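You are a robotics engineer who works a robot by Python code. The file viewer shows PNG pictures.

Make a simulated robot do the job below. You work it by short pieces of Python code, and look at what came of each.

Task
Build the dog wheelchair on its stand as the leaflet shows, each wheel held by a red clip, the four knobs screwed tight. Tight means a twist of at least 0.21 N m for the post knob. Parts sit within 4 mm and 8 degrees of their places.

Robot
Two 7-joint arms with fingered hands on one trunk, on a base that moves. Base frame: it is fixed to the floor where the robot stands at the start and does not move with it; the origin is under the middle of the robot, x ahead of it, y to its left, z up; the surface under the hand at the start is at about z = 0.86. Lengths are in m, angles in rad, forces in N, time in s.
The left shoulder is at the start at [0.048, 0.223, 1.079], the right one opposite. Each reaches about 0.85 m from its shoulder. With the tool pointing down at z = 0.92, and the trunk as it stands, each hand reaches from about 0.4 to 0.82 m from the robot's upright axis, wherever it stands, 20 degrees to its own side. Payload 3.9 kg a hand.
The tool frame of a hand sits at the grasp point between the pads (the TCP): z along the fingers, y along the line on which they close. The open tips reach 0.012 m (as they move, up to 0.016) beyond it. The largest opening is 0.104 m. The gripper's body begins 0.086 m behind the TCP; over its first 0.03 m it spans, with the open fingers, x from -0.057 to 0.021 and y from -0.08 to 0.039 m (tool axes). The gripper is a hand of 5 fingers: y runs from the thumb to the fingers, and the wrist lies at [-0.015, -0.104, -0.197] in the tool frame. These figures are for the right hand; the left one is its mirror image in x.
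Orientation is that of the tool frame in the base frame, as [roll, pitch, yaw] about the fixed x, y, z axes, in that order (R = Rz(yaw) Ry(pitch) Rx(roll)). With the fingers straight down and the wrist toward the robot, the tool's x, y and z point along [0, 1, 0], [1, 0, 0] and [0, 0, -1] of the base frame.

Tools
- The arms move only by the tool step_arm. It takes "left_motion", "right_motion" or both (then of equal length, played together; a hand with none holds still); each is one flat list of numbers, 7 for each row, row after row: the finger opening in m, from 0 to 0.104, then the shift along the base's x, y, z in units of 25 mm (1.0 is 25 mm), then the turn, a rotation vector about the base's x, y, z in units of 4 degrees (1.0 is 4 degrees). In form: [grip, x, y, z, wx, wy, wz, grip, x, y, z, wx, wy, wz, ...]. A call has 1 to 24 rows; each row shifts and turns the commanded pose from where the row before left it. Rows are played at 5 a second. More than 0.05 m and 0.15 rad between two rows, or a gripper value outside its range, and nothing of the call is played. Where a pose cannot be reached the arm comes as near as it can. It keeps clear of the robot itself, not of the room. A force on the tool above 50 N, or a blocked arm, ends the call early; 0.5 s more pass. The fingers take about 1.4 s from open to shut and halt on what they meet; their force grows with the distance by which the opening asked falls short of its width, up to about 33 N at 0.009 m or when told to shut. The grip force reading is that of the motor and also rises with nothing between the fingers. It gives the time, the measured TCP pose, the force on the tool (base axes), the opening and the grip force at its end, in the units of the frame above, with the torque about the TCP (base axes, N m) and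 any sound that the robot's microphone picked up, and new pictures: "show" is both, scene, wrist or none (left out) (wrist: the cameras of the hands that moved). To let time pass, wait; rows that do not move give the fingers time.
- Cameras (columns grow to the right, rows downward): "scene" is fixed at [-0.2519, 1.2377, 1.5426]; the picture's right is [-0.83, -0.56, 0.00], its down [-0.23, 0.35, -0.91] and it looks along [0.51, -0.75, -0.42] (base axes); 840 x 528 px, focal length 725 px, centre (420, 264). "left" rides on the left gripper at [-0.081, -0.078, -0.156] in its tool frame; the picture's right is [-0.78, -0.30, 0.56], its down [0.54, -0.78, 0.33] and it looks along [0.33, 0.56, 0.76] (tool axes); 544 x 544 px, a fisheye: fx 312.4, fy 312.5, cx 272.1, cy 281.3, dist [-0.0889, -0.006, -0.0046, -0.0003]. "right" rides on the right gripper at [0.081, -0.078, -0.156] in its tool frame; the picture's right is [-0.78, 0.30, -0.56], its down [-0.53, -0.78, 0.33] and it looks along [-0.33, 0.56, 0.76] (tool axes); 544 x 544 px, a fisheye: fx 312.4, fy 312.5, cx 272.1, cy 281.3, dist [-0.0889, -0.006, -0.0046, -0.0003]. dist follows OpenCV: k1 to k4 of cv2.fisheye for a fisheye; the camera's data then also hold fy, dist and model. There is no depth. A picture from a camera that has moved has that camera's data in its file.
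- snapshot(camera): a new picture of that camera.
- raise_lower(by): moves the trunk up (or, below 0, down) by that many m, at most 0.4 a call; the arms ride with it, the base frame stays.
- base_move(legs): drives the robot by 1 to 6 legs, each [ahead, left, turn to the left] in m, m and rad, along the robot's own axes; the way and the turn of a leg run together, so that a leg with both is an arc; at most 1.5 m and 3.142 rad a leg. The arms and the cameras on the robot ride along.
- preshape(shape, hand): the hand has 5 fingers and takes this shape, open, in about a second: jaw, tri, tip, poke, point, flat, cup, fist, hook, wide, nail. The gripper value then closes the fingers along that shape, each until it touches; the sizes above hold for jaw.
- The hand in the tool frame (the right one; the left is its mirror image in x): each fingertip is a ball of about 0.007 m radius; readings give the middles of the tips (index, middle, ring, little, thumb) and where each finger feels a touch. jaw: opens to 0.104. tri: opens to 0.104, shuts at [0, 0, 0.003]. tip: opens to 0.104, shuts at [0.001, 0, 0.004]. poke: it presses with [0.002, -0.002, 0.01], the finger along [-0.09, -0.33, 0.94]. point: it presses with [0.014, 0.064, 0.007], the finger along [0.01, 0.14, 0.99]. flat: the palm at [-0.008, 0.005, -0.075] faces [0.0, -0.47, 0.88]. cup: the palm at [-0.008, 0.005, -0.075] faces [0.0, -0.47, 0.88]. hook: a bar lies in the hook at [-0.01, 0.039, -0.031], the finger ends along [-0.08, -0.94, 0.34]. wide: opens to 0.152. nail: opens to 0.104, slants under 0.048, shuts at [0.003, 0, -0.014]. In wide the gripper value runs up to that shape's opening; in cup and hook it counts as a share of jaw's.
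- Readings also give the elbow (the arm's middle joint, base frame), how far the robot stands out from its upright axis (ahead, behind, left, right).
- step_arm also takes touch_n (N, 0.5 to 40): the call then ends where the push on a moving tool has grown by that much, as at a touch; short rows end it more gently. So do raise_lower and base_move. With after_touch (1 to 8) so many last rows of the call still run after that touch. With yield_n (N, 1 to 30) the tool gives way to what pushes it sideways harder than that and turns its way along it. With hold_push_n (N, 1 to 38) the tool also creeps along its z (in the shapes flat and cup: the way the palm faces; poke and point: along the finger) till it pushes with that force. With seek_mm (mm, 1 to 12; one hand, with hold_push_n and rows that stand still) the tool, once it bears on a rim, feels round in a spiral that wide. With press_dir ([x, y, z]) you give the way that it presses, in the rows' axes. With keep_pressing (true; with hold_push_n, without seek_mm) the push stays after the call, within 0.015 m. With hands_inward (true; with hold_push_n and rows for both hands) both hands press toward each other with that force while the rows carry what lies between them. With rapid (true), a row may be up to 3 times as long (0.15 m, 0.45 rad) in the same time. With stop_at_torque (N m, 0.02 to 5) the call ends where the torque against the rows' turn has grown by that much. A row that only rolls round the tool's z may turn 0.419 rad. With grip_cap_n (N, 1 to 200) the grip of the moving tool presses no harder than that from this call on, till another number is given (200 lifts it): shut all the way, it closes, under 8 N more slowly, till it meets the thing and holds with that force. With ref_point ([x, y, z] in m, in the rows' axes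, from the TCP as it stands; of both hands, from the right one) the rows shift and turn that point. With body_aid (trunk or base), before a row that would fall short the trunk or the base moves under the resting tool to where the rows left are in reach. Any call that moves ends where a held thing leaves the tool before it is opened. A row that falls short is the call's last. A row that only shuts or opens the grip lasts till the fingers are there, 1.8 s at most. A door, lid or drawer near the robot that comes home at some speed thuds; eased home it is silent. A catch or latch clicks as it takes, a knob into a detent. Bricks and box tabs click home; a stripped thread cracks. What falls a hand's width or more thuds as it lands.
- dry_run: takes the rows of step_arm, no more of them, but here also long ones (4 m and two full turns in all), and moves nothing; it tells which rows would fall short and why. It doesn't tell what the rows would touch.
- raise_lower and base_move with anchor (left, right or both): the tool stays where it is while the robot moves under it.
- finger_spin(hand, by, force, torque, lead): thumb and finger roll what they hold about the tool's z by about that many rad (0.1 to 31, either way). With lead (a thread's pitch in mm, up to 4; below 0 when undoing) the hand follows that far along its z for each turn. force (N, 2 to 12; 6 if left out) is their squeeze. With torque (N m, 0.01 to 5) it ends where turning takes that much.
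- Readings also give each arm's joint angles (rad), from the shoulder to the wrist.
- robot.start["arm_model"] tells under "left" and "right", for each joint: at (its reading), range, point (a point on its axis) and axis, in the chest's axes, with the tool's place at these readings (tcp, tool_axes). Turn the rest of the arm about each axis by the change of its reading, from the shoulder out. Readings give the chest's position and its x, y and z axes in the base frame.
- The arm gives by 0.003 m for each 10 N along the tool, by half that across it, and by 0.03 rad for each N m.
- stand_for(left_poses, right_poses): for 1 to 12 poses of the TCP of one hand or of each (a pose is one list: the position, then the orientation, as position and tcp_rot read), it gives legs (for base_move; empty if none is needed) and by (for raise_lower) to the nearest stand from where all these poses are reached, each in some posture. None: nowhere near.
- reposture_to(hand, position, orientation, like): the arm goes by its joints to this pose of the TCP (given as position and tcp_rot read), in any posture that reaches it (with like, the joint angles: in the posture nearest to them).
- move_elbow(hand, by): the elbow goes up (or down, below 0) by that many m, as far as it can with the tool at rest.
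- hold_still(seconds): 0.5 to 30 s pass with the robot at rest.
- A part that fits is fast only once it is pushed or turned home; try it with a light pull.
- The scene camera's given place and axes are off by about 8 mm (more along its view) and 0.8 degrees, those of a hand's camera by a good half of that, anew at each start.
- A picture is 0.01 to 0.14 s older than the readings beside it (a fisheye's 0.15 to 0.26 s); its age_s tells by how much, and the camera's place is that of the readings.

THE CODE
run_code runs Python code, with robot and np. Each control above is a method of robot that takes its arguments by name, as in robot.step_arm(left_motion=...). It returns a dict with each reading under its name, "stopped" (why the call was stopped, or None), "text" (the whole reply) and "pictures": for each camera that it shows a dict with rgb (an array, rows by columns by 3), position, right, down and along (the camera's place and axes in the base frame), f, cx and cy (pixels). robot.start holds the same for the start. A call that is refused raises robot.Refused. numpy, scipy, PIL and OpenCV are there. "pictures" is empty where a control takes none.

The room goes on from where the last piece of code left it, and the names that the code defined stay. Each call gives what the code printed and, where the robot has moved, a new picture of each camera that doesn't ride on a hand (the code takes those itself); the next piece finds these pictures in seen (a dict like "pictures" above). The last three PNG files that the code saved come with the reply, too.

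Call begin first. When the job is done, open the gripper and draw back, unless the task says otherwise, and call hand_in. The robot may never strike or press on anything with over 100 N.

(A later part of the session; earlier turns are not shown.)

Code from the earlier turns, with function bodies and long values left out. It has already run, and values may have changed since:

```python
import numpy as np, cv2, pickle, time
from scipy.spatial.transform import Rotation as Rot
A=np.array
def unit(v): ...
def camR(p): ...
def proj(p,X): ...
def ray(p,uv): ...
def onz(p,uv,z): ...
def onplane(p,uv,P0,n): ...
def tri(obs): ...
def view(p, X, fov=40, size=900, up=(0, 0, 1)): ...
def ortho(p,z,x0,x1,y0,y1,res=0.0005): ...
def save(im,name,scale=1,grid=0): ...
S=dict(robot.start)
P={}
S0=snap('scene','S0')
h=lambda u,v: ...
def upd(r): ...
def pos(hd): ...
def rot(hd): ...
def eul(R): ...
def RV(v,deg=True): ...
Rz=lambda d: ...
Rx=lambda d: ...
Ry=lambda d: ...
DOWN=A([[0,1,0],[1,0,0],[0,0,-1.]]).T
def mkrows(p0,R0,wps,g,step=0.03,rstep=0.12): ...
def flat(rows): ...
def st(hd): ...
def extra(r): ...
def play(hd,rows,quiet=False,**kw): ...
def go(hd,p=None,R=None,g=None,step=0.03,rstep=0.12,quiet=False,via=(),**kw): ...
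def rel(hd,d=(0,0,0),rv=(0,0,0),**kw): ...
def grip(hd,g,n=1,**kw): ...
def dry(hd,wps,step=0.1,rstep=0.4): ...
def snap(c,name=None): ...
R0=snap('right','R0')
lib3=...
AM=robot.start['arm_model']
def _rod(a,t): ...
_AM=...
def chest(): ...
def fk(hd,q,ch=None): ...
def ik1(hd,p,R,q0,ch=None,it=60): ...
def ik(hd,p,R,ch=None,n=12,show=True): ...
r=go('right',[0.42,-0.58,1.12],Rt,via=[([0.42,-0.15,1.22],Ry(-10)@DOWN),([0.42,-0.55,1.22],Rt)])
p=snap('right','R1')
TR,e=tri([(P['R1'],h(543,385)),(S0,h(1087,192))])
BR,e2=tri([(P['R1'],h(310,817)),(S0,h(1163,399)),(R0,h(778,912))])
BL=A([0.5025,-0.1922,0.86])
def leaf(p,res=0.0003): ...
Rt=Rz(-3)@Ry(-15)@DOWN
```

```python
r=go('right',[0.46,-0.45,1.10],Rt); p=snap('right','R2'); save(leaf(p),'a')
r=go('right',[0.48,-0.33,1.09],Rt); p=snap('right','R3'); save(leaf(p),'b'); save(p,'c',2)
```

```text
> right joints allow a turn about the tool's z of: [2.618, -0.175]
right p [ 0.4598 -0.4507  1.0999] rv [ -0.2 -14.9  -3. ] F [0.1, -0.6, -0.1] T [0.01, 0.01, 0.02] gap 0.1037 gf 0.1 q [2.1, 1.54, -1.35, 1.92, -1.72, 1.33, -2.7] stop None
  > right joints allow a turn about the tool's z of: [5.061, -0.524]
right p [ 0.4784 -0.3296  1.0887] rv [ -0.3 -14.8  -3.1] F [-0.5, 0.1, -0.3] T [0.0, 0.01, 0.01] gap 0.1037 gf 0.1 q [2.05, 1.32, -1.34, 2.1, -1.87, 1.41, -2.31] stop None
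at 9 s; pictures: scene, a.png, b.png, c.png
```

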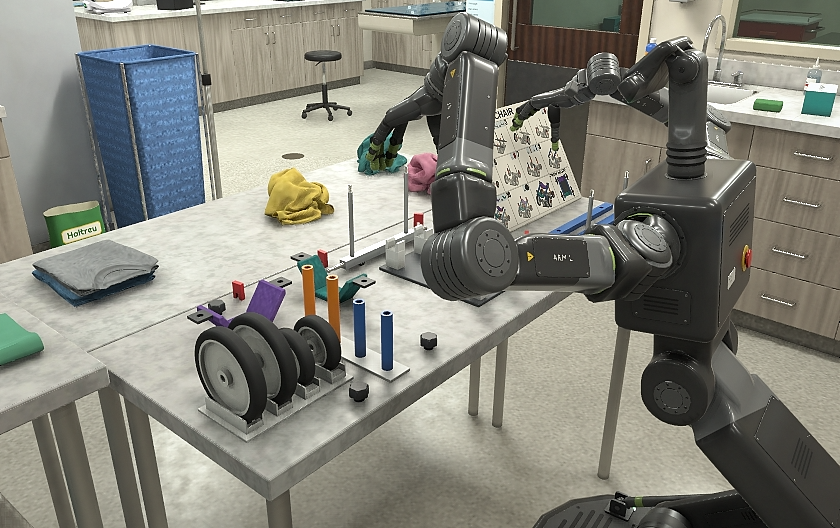

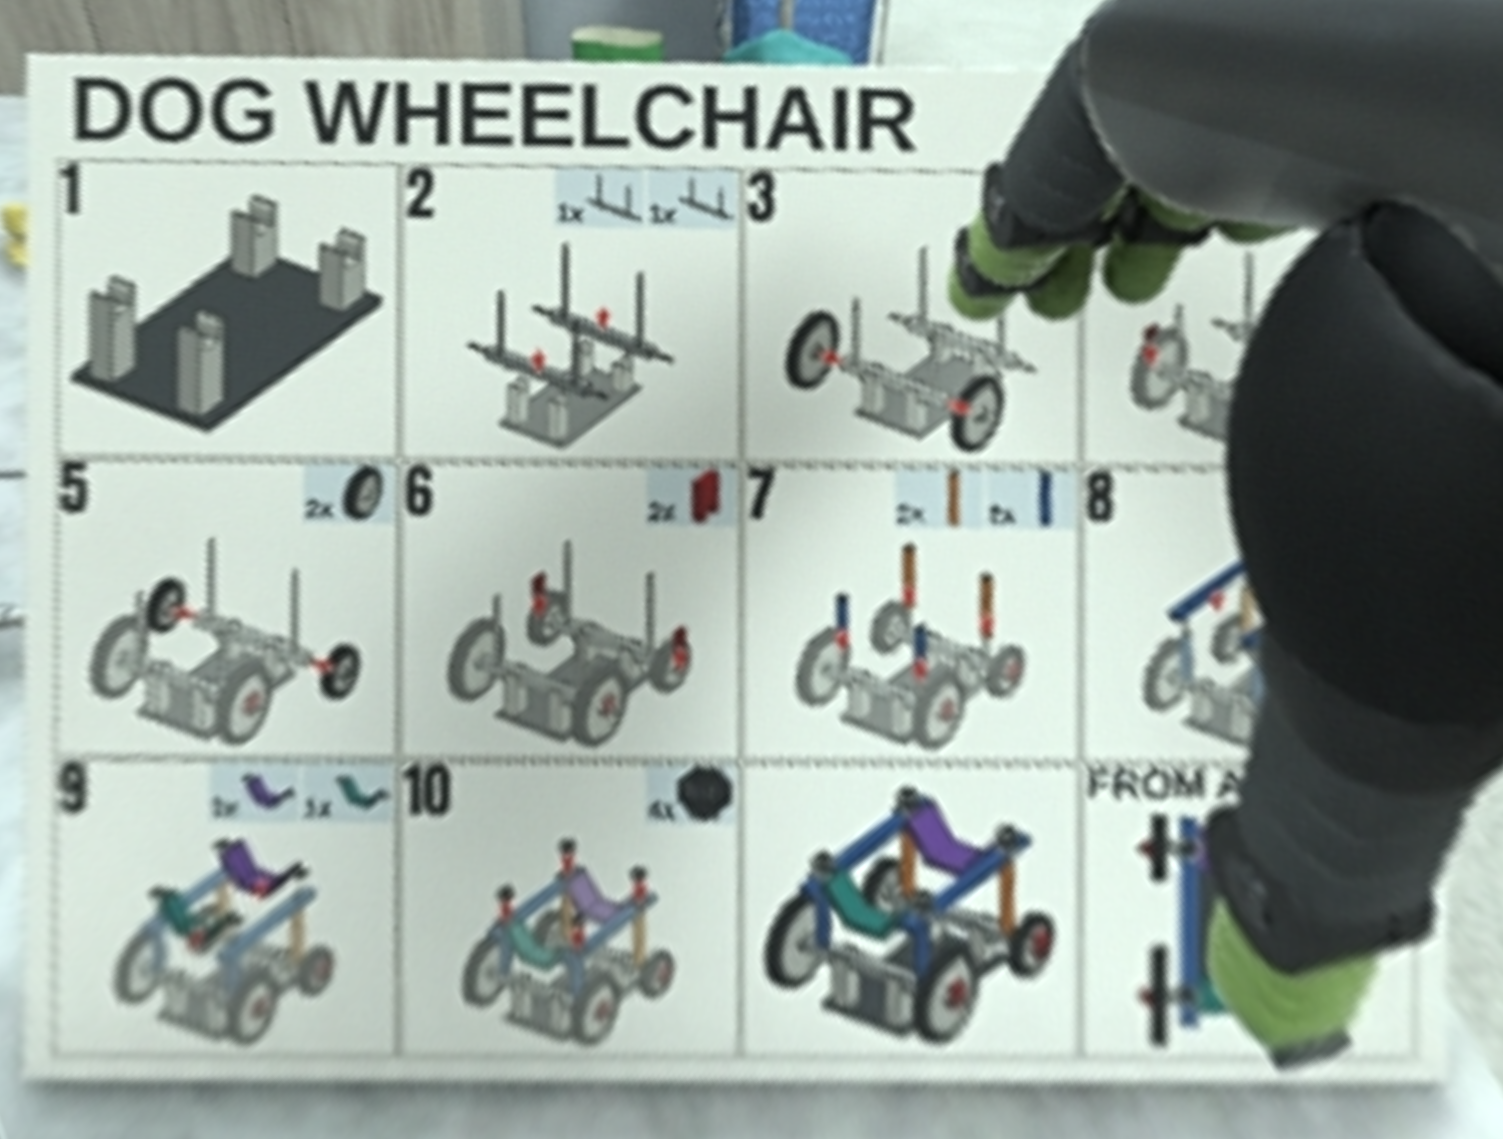

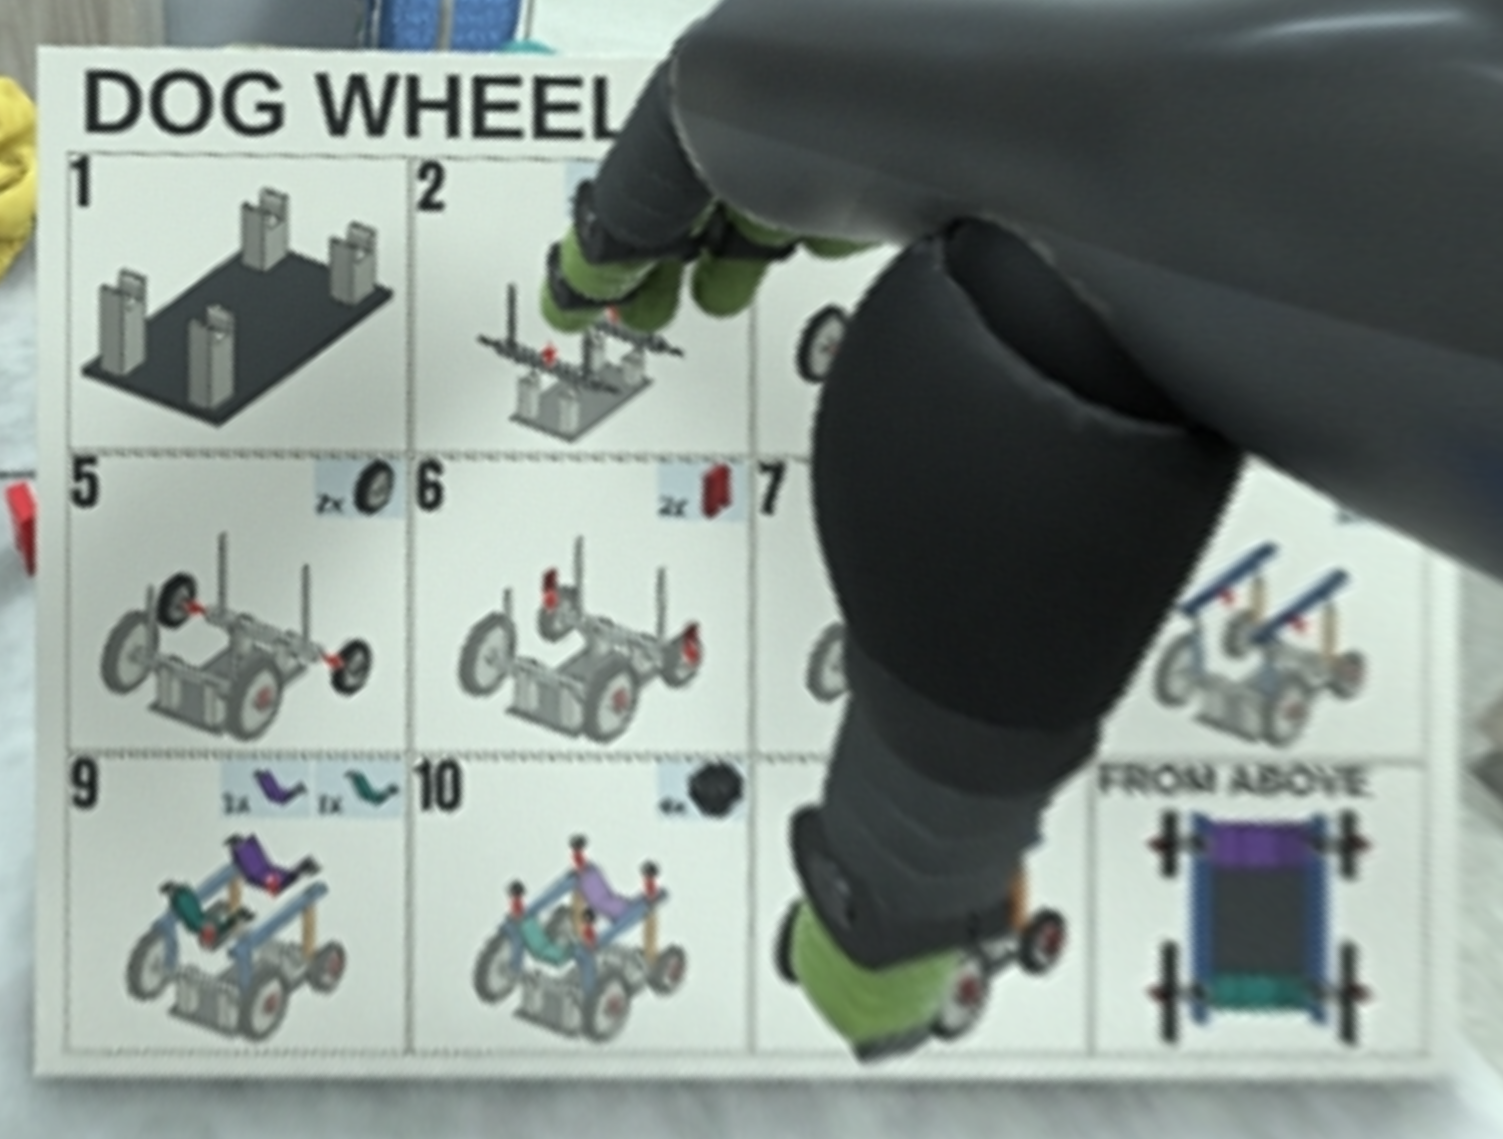

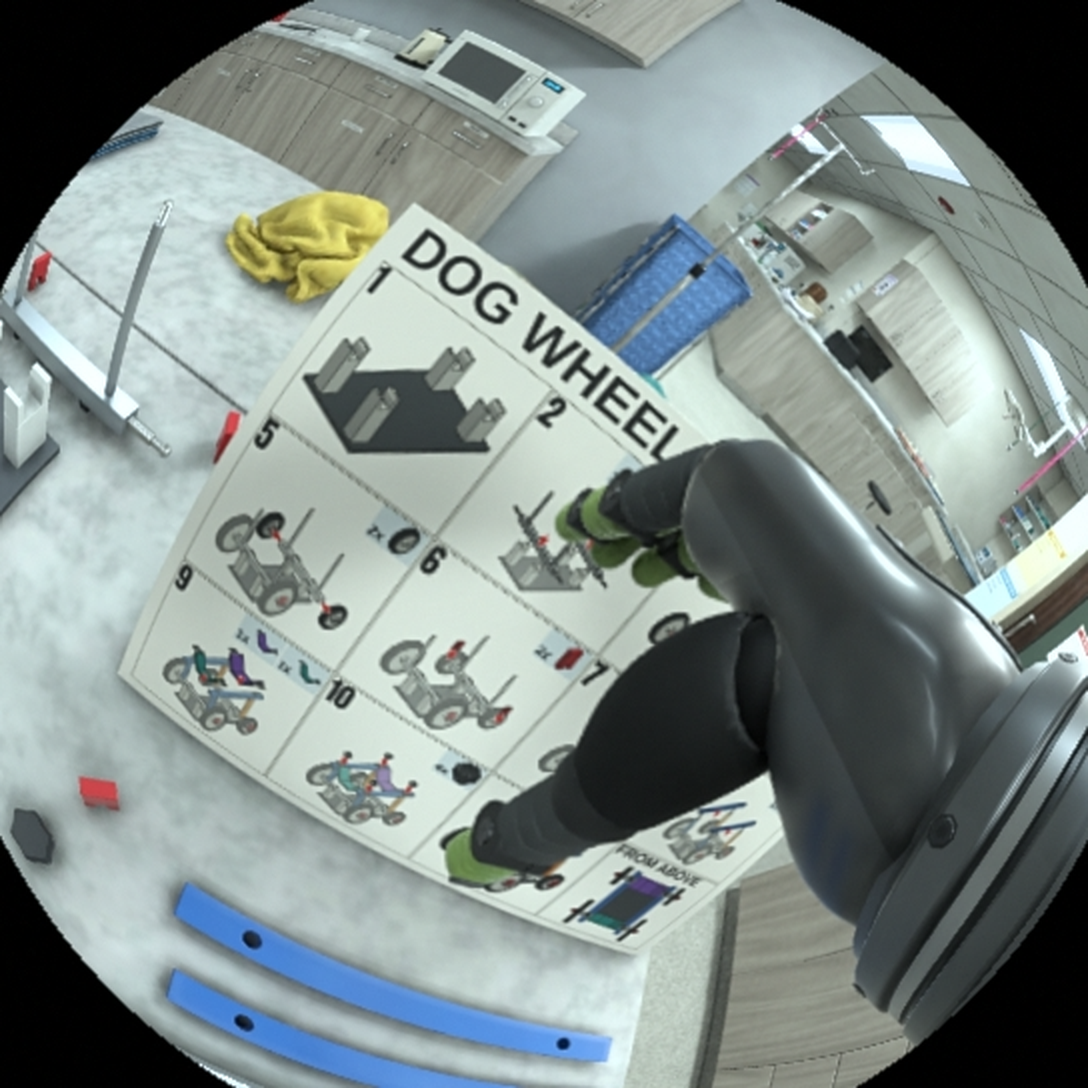

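```python
r=go('right',[0.42,-0.25,1.13],Ry(-10)@DOWN,quiet=True)
r=upd(robot.raise_lower(by=0.12)); print(r['text'])
```

```text
clock: 13.0
left_position: [0.3643, 0.3427, 1.3181]
left_tcp_rot: [-3.137, 0.001, 1.572]
left_force: [-0.5, -0.1, -0.6]
left_ft_torque: [0.02, 0.01, -0.02]
left_finger_gap: 0.1038
left_grasp_force: 0.0
left_shape: jaw
left_fingertips: [[-0.0056, 0.0574, 0.0029], [0.0105, 0.0586, 0.0042], [0.028, 0.0595, -0.0003], [0.0426, 0.0571, -0.0183], [0.0003, -0.0586, 0.0019]]
left_joint angles: [1.969, 1.124, -0.906, 1.829, 1.569, -2.011, 0.667]
left_elbow: [0.156, 0.5139, 1.276]
right_position: [0.4198, -0.2509, 1.2487]
right_tcp_rot: [2.962, 0.0, 1.572]
right_force: [0.2, 0.1, -0.8]
right_ft_torque: [0.0, 0.01, 0.01]
right_finger_gap: 0.1037
right_grasp_force: 0.0
right_shape: jaw
right_fingertips: [[0.0059, 0.0576, 0.0032], [-0.0107, 0.0583, 0.0038], [-0.0278, 0.0589, -0.0001], [-0.043, 0.0574, -0.019], [0.0004, -0.0588, 0.0022]]
right_joint angles: [1.752, 1.033, -0.937, 2.107, -1.829, 1.766, -2.201]
right_elbow: [0.1939, -0.4994, 1.2495]
trunk travel left (down, up): [-0.325, 0.066]
robot x, y, heading: [-0.0031, 0.0008, 0.001]
stands out: [0.493, 0.354, 0.588, 0.572]
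chest position: [-0.0237, 0.0002, 1.2085]
chest axes: [[0.9998, 0.0, -0.0192], [0.0, 1.0, -0.0003], [0.0192, 0.0003, 0.9998]]
at 13 s; pictures: scene
```

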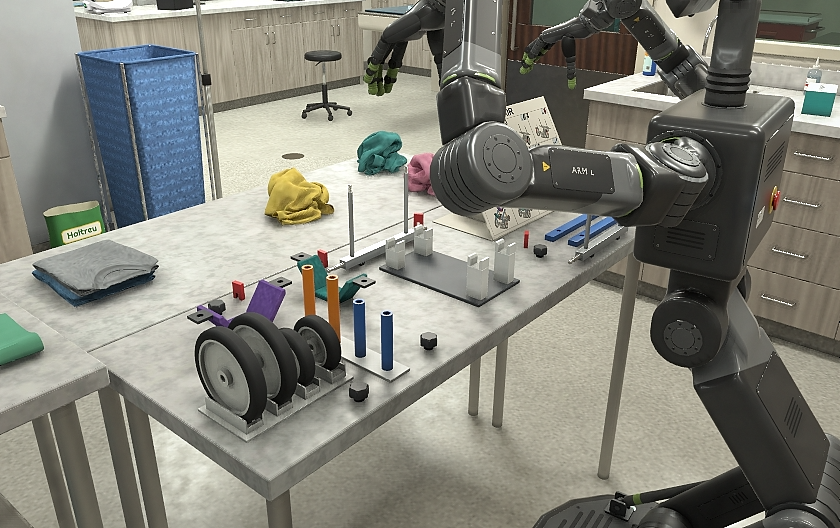

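```python
S1=snap('scene','S1')
save(S1['rgb'][150:450,170:650].copy(),'a',3.5)
sv=[([0.42,-0.10,1.13],DOWN),([0.45,0.0,1.12],Rz(35)@DOWN),([0.55,0.0,1.12],Rz(0)@DOWN),([0.55,-0.08,1.12],Rz(30)@Ry(10)@DOWN),([0.42,-0.12,1.12],Rz(60)@DOWN),([0.40,-0.15,1.12],Rz(-20)@DOWN),([0.35,-0.33,1.12],Rz(0)@DOWN),([0.42,-0.42,1.12],Rz(-20)@DOWN)]
for p_,R_ in sv:
    print(p_); ik('right',p_,R_,n=6)
dry('right',sv,step=0.2,rstep=1)
```

```text
[0.42, -0.1, 1.13]
   q [ 2.09  0.67 -1.71  2.13 -1.79  1.44 -1.66] margin 0.38 elbow [ 0.25 -0.41  1.34] (cur)
   q [-0.81  2.53  1.15  2.13  1.45 -1.22  1.52] margin 0.03 elbow [ 0.23 -0.4   1.39] 
[0.45, 0.0, 1.12]
   q [ 1.88  0.5  -1.57  1.88 -1.76  1.18 -2.28] margin 0.63 elbow [ 0.3  -0.37  1.29] (cur)
[0.55, 0.0, 1.12]
   q [ 1.95  0.26 -1.72  1.49 -1.84  1.33 -1.86] margin 0.66 elbow [ 0.32 -0.29  1.32] (cur)
[0.55, -0.08, 1.12]
   q [ 1.83  0.47 -1.55  1.4  -1.57  1.3  -2.71] margin 0.29 elbow [ 0.31 -0.36  1.28] (cur)
[0.42, -0.12, 1.12]
   q [-0.52  2.54  0.56  1.97 -0.52  0.52  2.62] margin 0.02 elbow [ 0.17 -0.4   1.44] 
[0.4, -0.15, 1.12]
   q [ 2.21  0.7  -1.85  2.22 -1.75  1.56 -1.33] margin 0.29 elbow [ 0.23 -0.42  1.36] (cur)
   q [-0.75  2.49  1.09  2.22  1.46 -1.4   1.84] margin 0.07 elbow [ 0.21 -0.41  1.4 ] 
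[0.35, -0.33, 1.12]
   q [ 1.5   1.52 -1.03  2.35 -1.73  1.46 -2.32] margin 0.17 elbow [ 0.05 -0.55  1.22] (cur)
   q [-0.36  1.63  0.81  2.35  1.43 -1.39  0.83] margin 0.17 elbow [ 0.04 -0.55  1.23] 
[0.42, -0.42, 1.12]
   q [ 1.63  1.45 -1.24  2.04 -1.91  1.5  -2.25] margin 0.48 elbow [ 0.07 -0.55  1.22] (cur)
   q [-0.35  1.75  0.63  2.04  1.32 -1.33  0.95] margin 0.48 elbow [ 0.06 -0.54  1.27] 
   q [ 1.57 -0.4   1.18  2.04  2.03  1.7   1.98] margin 0.00 elbow [ 0.32 -0.11  1.21] 
   q [ 2.47 -0.32  2.14  2.04  1.58  0.82  1.77] margin 0.09 elbow [ 0.23 -0.14  1.44] 
9 rows: right hand would fall short: row 5 (row 5: joint 7 at its end (1 is at the shoulder); short by 0.019 m and 0.07 rad; another posture of the arm reaches the last pose; with body_aid the robot looks for a place from which the rows are in reach)
right fingertips at the last pose, as now bent (base frame): [[0.477, -0.435, 1.119], [0.472, -0.451, 1.118], [0.467, -0.467, 1.122], [0.46, -0.48, 1.141], [0.365, -0.4, 1.12]]
at 13 s; pictures: scene, a.png
```

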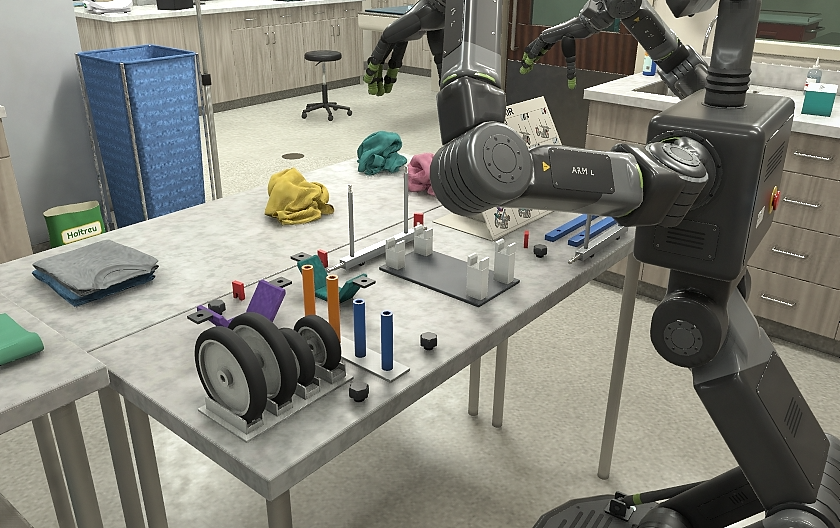

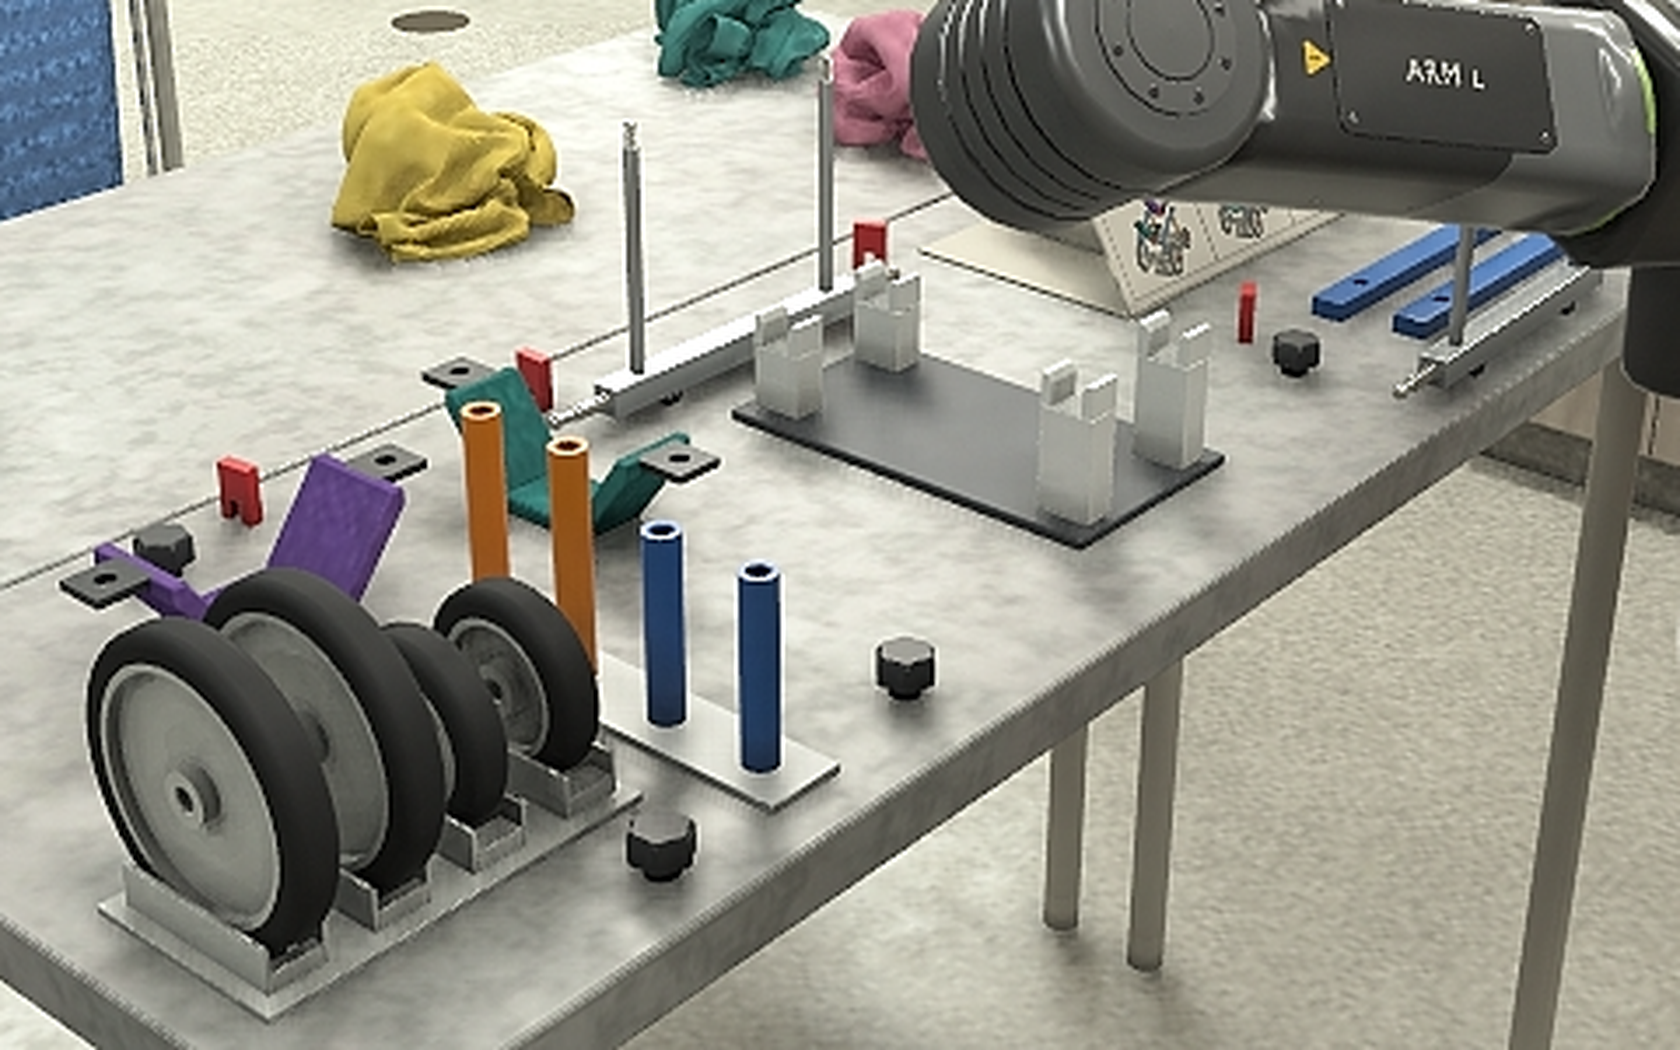

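```python
sv=[([0.42,-0.10,1.13],DOWN),([0.45,0.0,1.11],Rz(35)@DOWN),([0.55,0.03,1.11],Rz(0)@DOWN),([0.55,-0.08,1.11],Rz(30)@Ry(10)@DOWN),([0.45,-0.05,1.11],Rz(45)@DOWN),([0.42,-0.05,1.11],Rz(-30)@DOWN),([0.36,-0.15,1.11],Rz(-10)@Ry(10)@DOWN),([0.35,-0.30,1.11],Rz(0)@Ry(10)@DOWN),([0.38,-0.45,1.11],Rz(-20)@Ry(10)@DOWN)]
for i,(p_,R_) in enumerate(sv):
    r=go('right',p_,R_); 
    if r['stopped']: break
    upd(robot.hold_still(seconds=0.5)); snap('right','RS%d'%i)
def sheet(ims,nc=3):
    ims=[i['rgb'] if isinstance(i,dict) else i for i in ims]
    while len(ims)%nc: ims.append(np.zeros_like(ims[0]))
    return np.vstack([np.hstack(ims[i:i+nc]) for i in range(0,len(ims),nc)])
save(sheet([P['RS%d'%i] for i in range(9)]),'a')
```

```text
> right joints allow a turn about the tool's z of: [5.411, -1.047]
right p [ 0.4204 -0.0969  1.1303] rv [-0.2 -0.2  0. ] F [-0.7, -0.5, 0.9] T [-0.03, 0.01, -0.02] gap 0.1037 gf 0.0 q [1.68, 0.64, -1.27, 2.13, -1.97, 1.76, -1.75] stop None
  > right joints allow a turn about the tool's z of: [5.934, -0.349]
right p [ 0.4505 -0.0024  1.1102] rv [-0.1  0.2 35. ] F [-0.2, 0.3, 0.1] T [-0.02, -0.02, 0.0] gap 0.1037 gf 0.1 q [1.6, 0.49, -1.28, 1.91, -1.92, 1.4, -2.35] stop None
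  > right joints allow a turn about the tool's z of: [1.396, -0.873]
right p [0.5508 0.0287 1.1102] rv [ 0.1 -0.1 -0. ] F [0.4, -1.2, 0.2] T [0.01, 0.0, -0.02] gap 0.1037 gf 0.0 q [1.67, 0.19, -1.38, 1.45, -2.13, 1.56, -1.93] stop None
  > right joints allow a turn about the tool's z of: [2.094, -0.175]
right p [ 0.5501 -0.0794  1.1113] rv [-2.6  9.9 30.2] F [0.3, -0.2, -0.2] T [0.03, 0.04, -0.01] gap 0.1037 gf 0.1 q [1.63, 0.46, -1.28, 1.41, -1.77, 1.45, -2.73] stop None
  > right joints allow a turn about the tool's z of: [6.109, -0.175]
right p [ 0.448  -0.0486  1.1082] rv [-0.1  0.2 44.7] F [-0.1, -0.2, -0.4] T [0.0, 0.01, 0.0] gap 0.1037 gf 0.0 q [1.55, 0.64, -1.22, 1.94, -1.79, 1.32, -2.63] stop None
  > right joints allow a turn about the tool's z of: [4.712, -1.571]
right p [ 0.4211 -0.0501  1.1135] rv [  0.2  -0.3 -30.1] F [0.3, 0.4, -0.1] T [0.0, -0.05, 0.01] gap 0.1037 gf 0.1 q [1.92, 0.35, -1.59, 1.96, -1.81, 1.86, -1.09] stop None
  > right joints allow a turn about the tool's z of: [5.061, -1.047]
right p [ 0.3605 -0.1511  1.1066] rv [ 0.8  9.8 -9.7] F [0.3, 0.6, 0.4] T [0.01, -0.02, 0.02] gap 0.1037 gf 0.0 q [2.01, 0.83, -1.63, 2.28, -1.66, 1.6, -1.55] stop None
  > right joints allow a turn about the tool's z of: [5.411, -0.524]
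right p [ 0.3482 -0.2984  1.1145] rv [-0.1 10.1 -0.1] F [0.4, -0.6, -0.6] T [-0.04, -0.01, 0.0] gap 0.1037 gf 0.1 q [1.98, 1.36, -1.56, 2.27, -1.62, 1.54, -2.23] stop None
  > right joints allow a turn about the tool's z of: [1.92, -0.349]
right p [ 0.3821 -0.451   1.1096] rv [  2.    9.7 -20.3] F [-0.4, 0.8, -0.5] T [0.03, 0.01, 0.0] gap 0.1037 gf 0.1 q [1.9, 1.53, -1.53, 1.96, -1.75, 1.55, -2.39] stop None
at 34 s; pictures: scene, a.png
```

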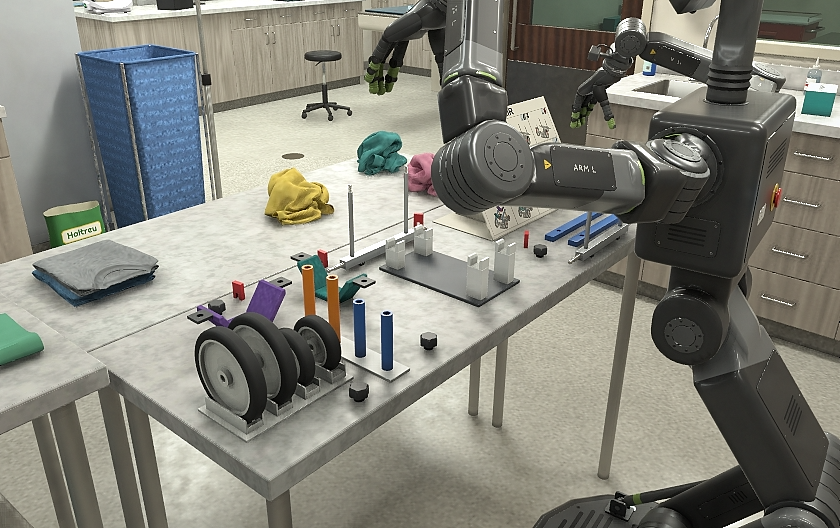

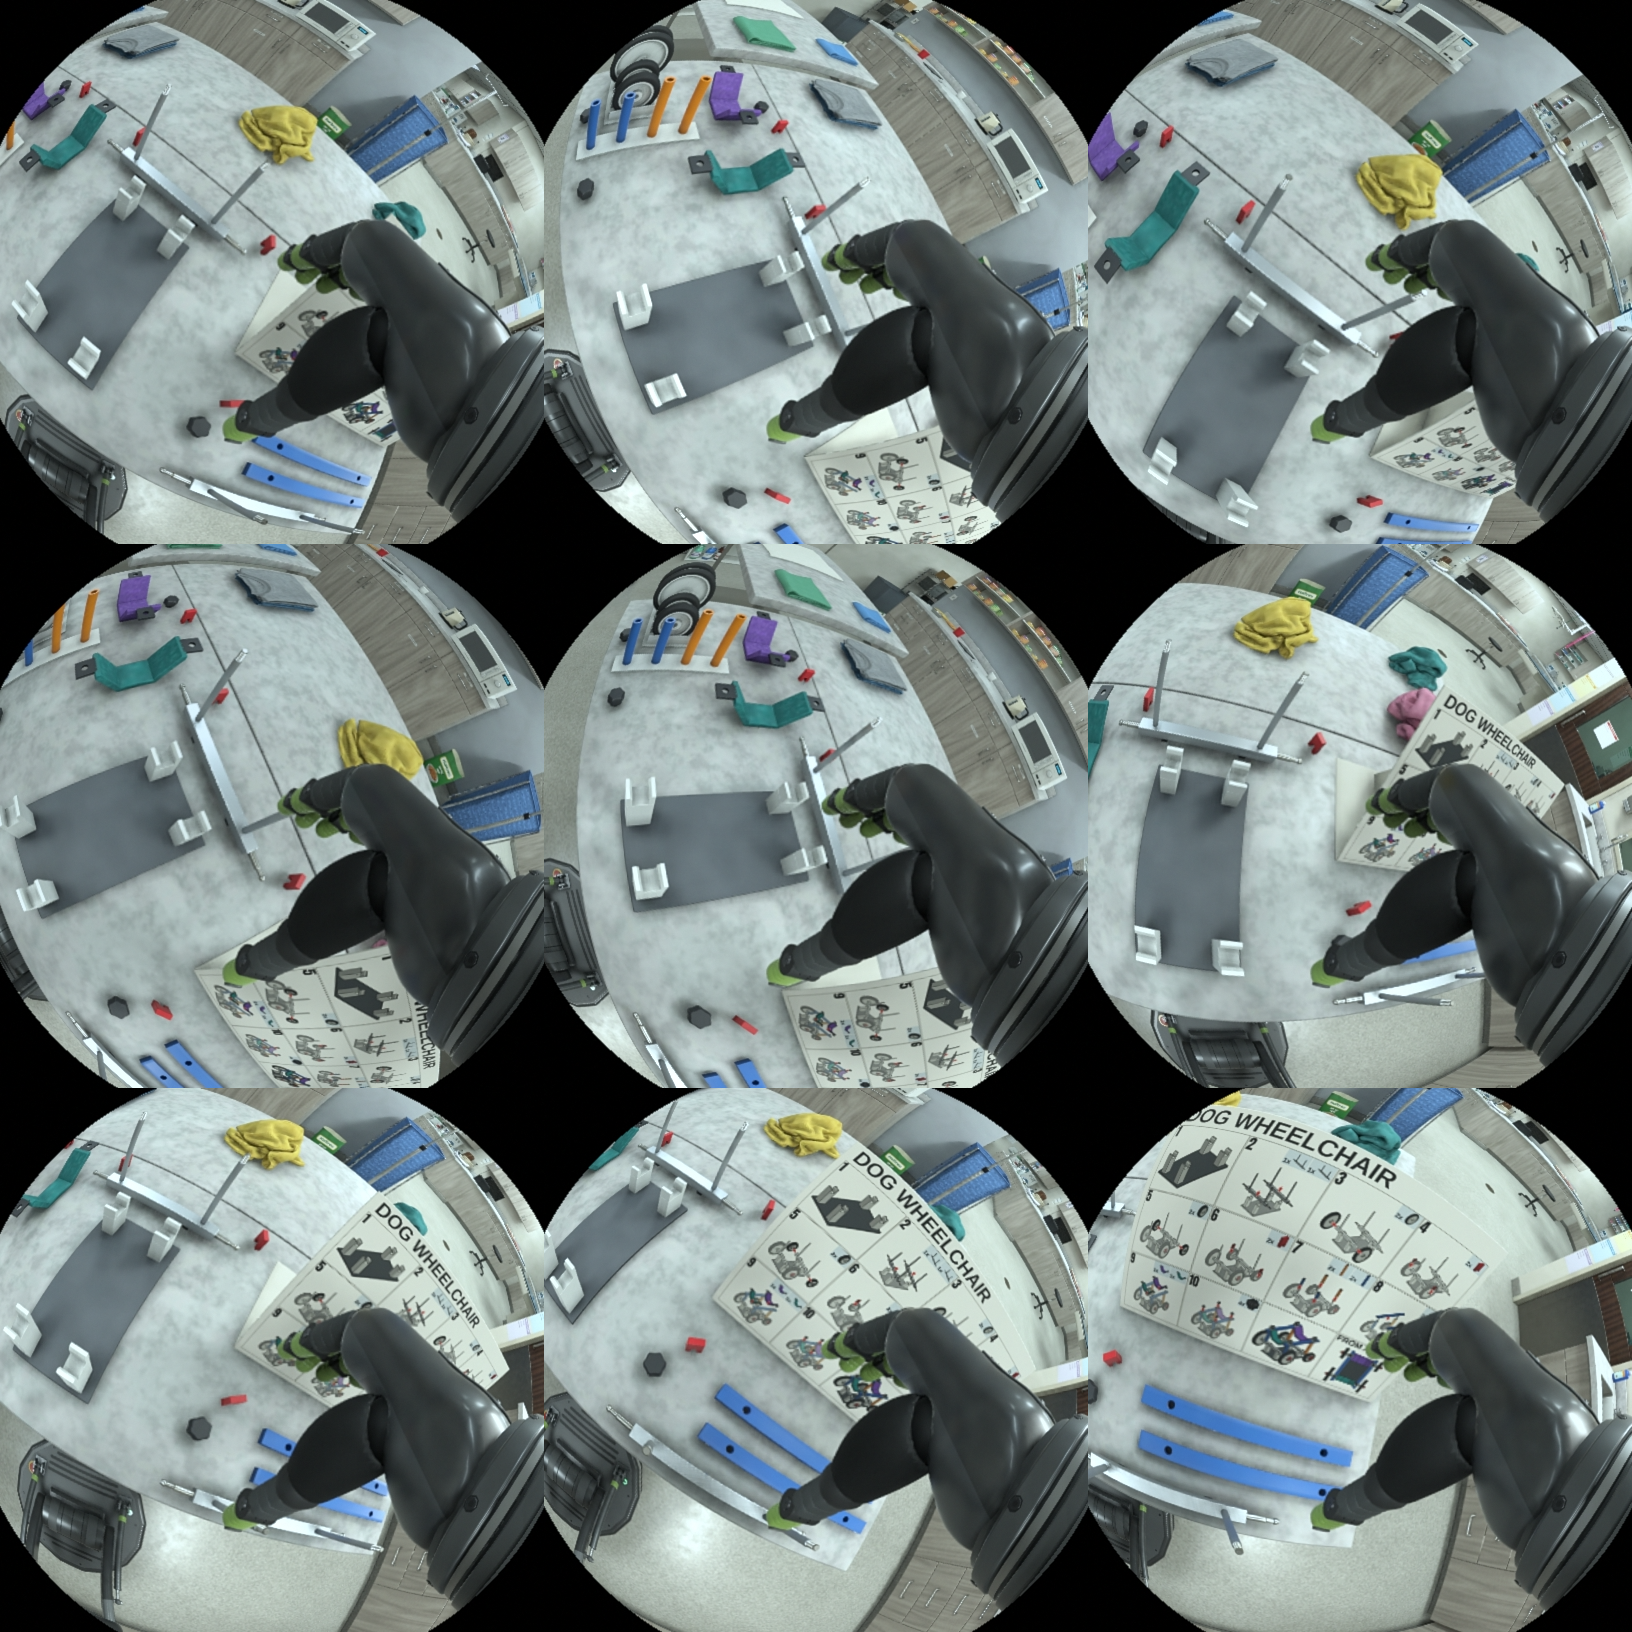

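```python
svl=[([0.42,0.35,1.12],DOWN),([0.45,0.15,1.11],Rz(-35)@DOWN),([0.55,0.12,1.11],Rz(0)@DOWN),([0.42,0.15,1.11],Rz(25)@DOWN),([0.58,0.32,1.11],Rz(-20)@Ry(10)@DOWN),([0.62,0.50,1.11],Rz(10)@Ry(5)@DOWN),([0.50,0.62,1.11],Rz(15)@Ry(5)@DOWN),([0.38,0.62,1.11],Rz(0)@Ry(5)@DOWN),([0.40,0.48,1.11],Rz(30)@DOWN)]
r=dry('left',svl,step=0.2,rstep=1)
if 'every row' in r['text']:
  for i,(p_,R_) in enumerate(svl):
    r=go('left',p_,R_); 
    if r['stopped']: break
    upd(robot.hold_still(seconds=0.5)); snap('left','LS%d'%i)
  save(sheet([P['LS%d'%i] for i in range(9)]),'a')
```

```text
12 rows: every row is in reach
left fingertips at the last pose, as now bent (base frame): [[0.453, 0.504, 1.107], [0.446, 0.519, 1.106], [0.438, 0.534, 1.11], [0.428, 0.546, 1.129], [0.349, 0.451, 1.108]]
  > left joints allow a turn about the tool's z of: [3.316, -2.443]
left p [0.4183 0.3502 1.1203] rv [ 0.1 -0.3  0. ] F [0.1, -0.4, 0.5] T [-0.02, -0.03, 0.01] gap 0.1038 gf 0.0 q [1.48, 1.39, -1.09, 2.11, 1.32, -1.41, 0.7] stop None
  > left joints allow a turn about the tool's z of: [3.142, -2.967]
left p [0.4521 0.1508 1.1076] rv [ -0.1   0.1 -35.1] F [0.0, 0.2, 0.3] T [0.06, 0.01, 0.01] gap 0.1038 gf 0.0 q [1.51, 0.91, -1.16, 2.01, 1.38, -1.33, 0.48] stop None
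  > left joints allow a turn about the tool's z of: [2.269, -2.094]
left p [0.5484 0.1181 1.1121] rv [ 0.1  0.1 -0.1] F [0.3, 1.1, 0.8] T [-0.02, 0.03, 0.01] gap 0.1038 gf 0.1 q [1.59, 0.58, -1.28, 1.68, 1.04, -1.55, 1.03] stop None
  > left joints allow a turn about the tool's z of: [4.363, -1.745]
left p [0.4202 0.1497 1.1095] rv [-0.3  0.1 25.3] F [-0.1, 0.2, -0.3] T [0.01, 0.0, 0.01] gap 0.1038 gf 0.1 q [1.8, 0.7, -1.46, 2.15, 1.21, -1.87, 1.79] stop None
  > left joints allow a turn about the tool's z of: [0.873, -2.269]
left p [0.5795 0.3223 1.1098] rv [  1.6   9.6 -20.2] F [0.6, -0.3, 0.5] T [-0.01, -0.03, 0.0] gap 0.1038 gf 0.0 q [1.71, 0.86, -1.42, 1.25, 1.55, -1.35, 0.05] stop None
  > left joints allow a turn about the tool's z of: [0.524, -1.222]
left p [0.6209 0.5    1.1116] rv [-0.3  5.1  9.8] F [-0.8, 0.1, -0.3] T [-0.01, -0.01, -0.02] gap 0.1038 gf 0.0 q [1.71, 0.87, -1.41, 0.81, 1.39, -1.26, 0.11] stop None
  > left joints allow a turn about the tool's z of: [0.698, -1.745]
left p [0.5008 0.6196 1.1084] rv [-0.7  4.9 15.1] F [0.2, -1.1, 0.4] T [0.02, 0.0, -0.01] gap 0.1038 gf 0.1 q [1.67, 1.26, -1.34, 1.06, 1.41, -1.3, 0.04] stop None
  > left joints allow a turn about the tool's z of: [1.222, -2.443]
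left p [0.3785 0.6217 1.1106] rv [ 0.1  5.4 -0.2] F [0.6, 0.1, -0.4] T [0.01, -0.01, 0.0] gap 0.1038 gf 0.0 q [1.63, 1.61, -1.26, 1.39, 1.63, -1.37, -0.22] stop None
  > left joints allow a turn about the tool's z of: [2.443, -2.269]
left p [0.4021 0.4775 1.1125] rv [ 0.  -0.4 30.4] F [-0.3, 0.4, -0.5] T [-0.02, -0.03, -0.01] gap 0.1038 gf 0.0 q [1.56, 1.56, -1.21, 2.0, 1.18, -1.49, 0.94] stop None
at 58 s; pictures: scene, a.png
```

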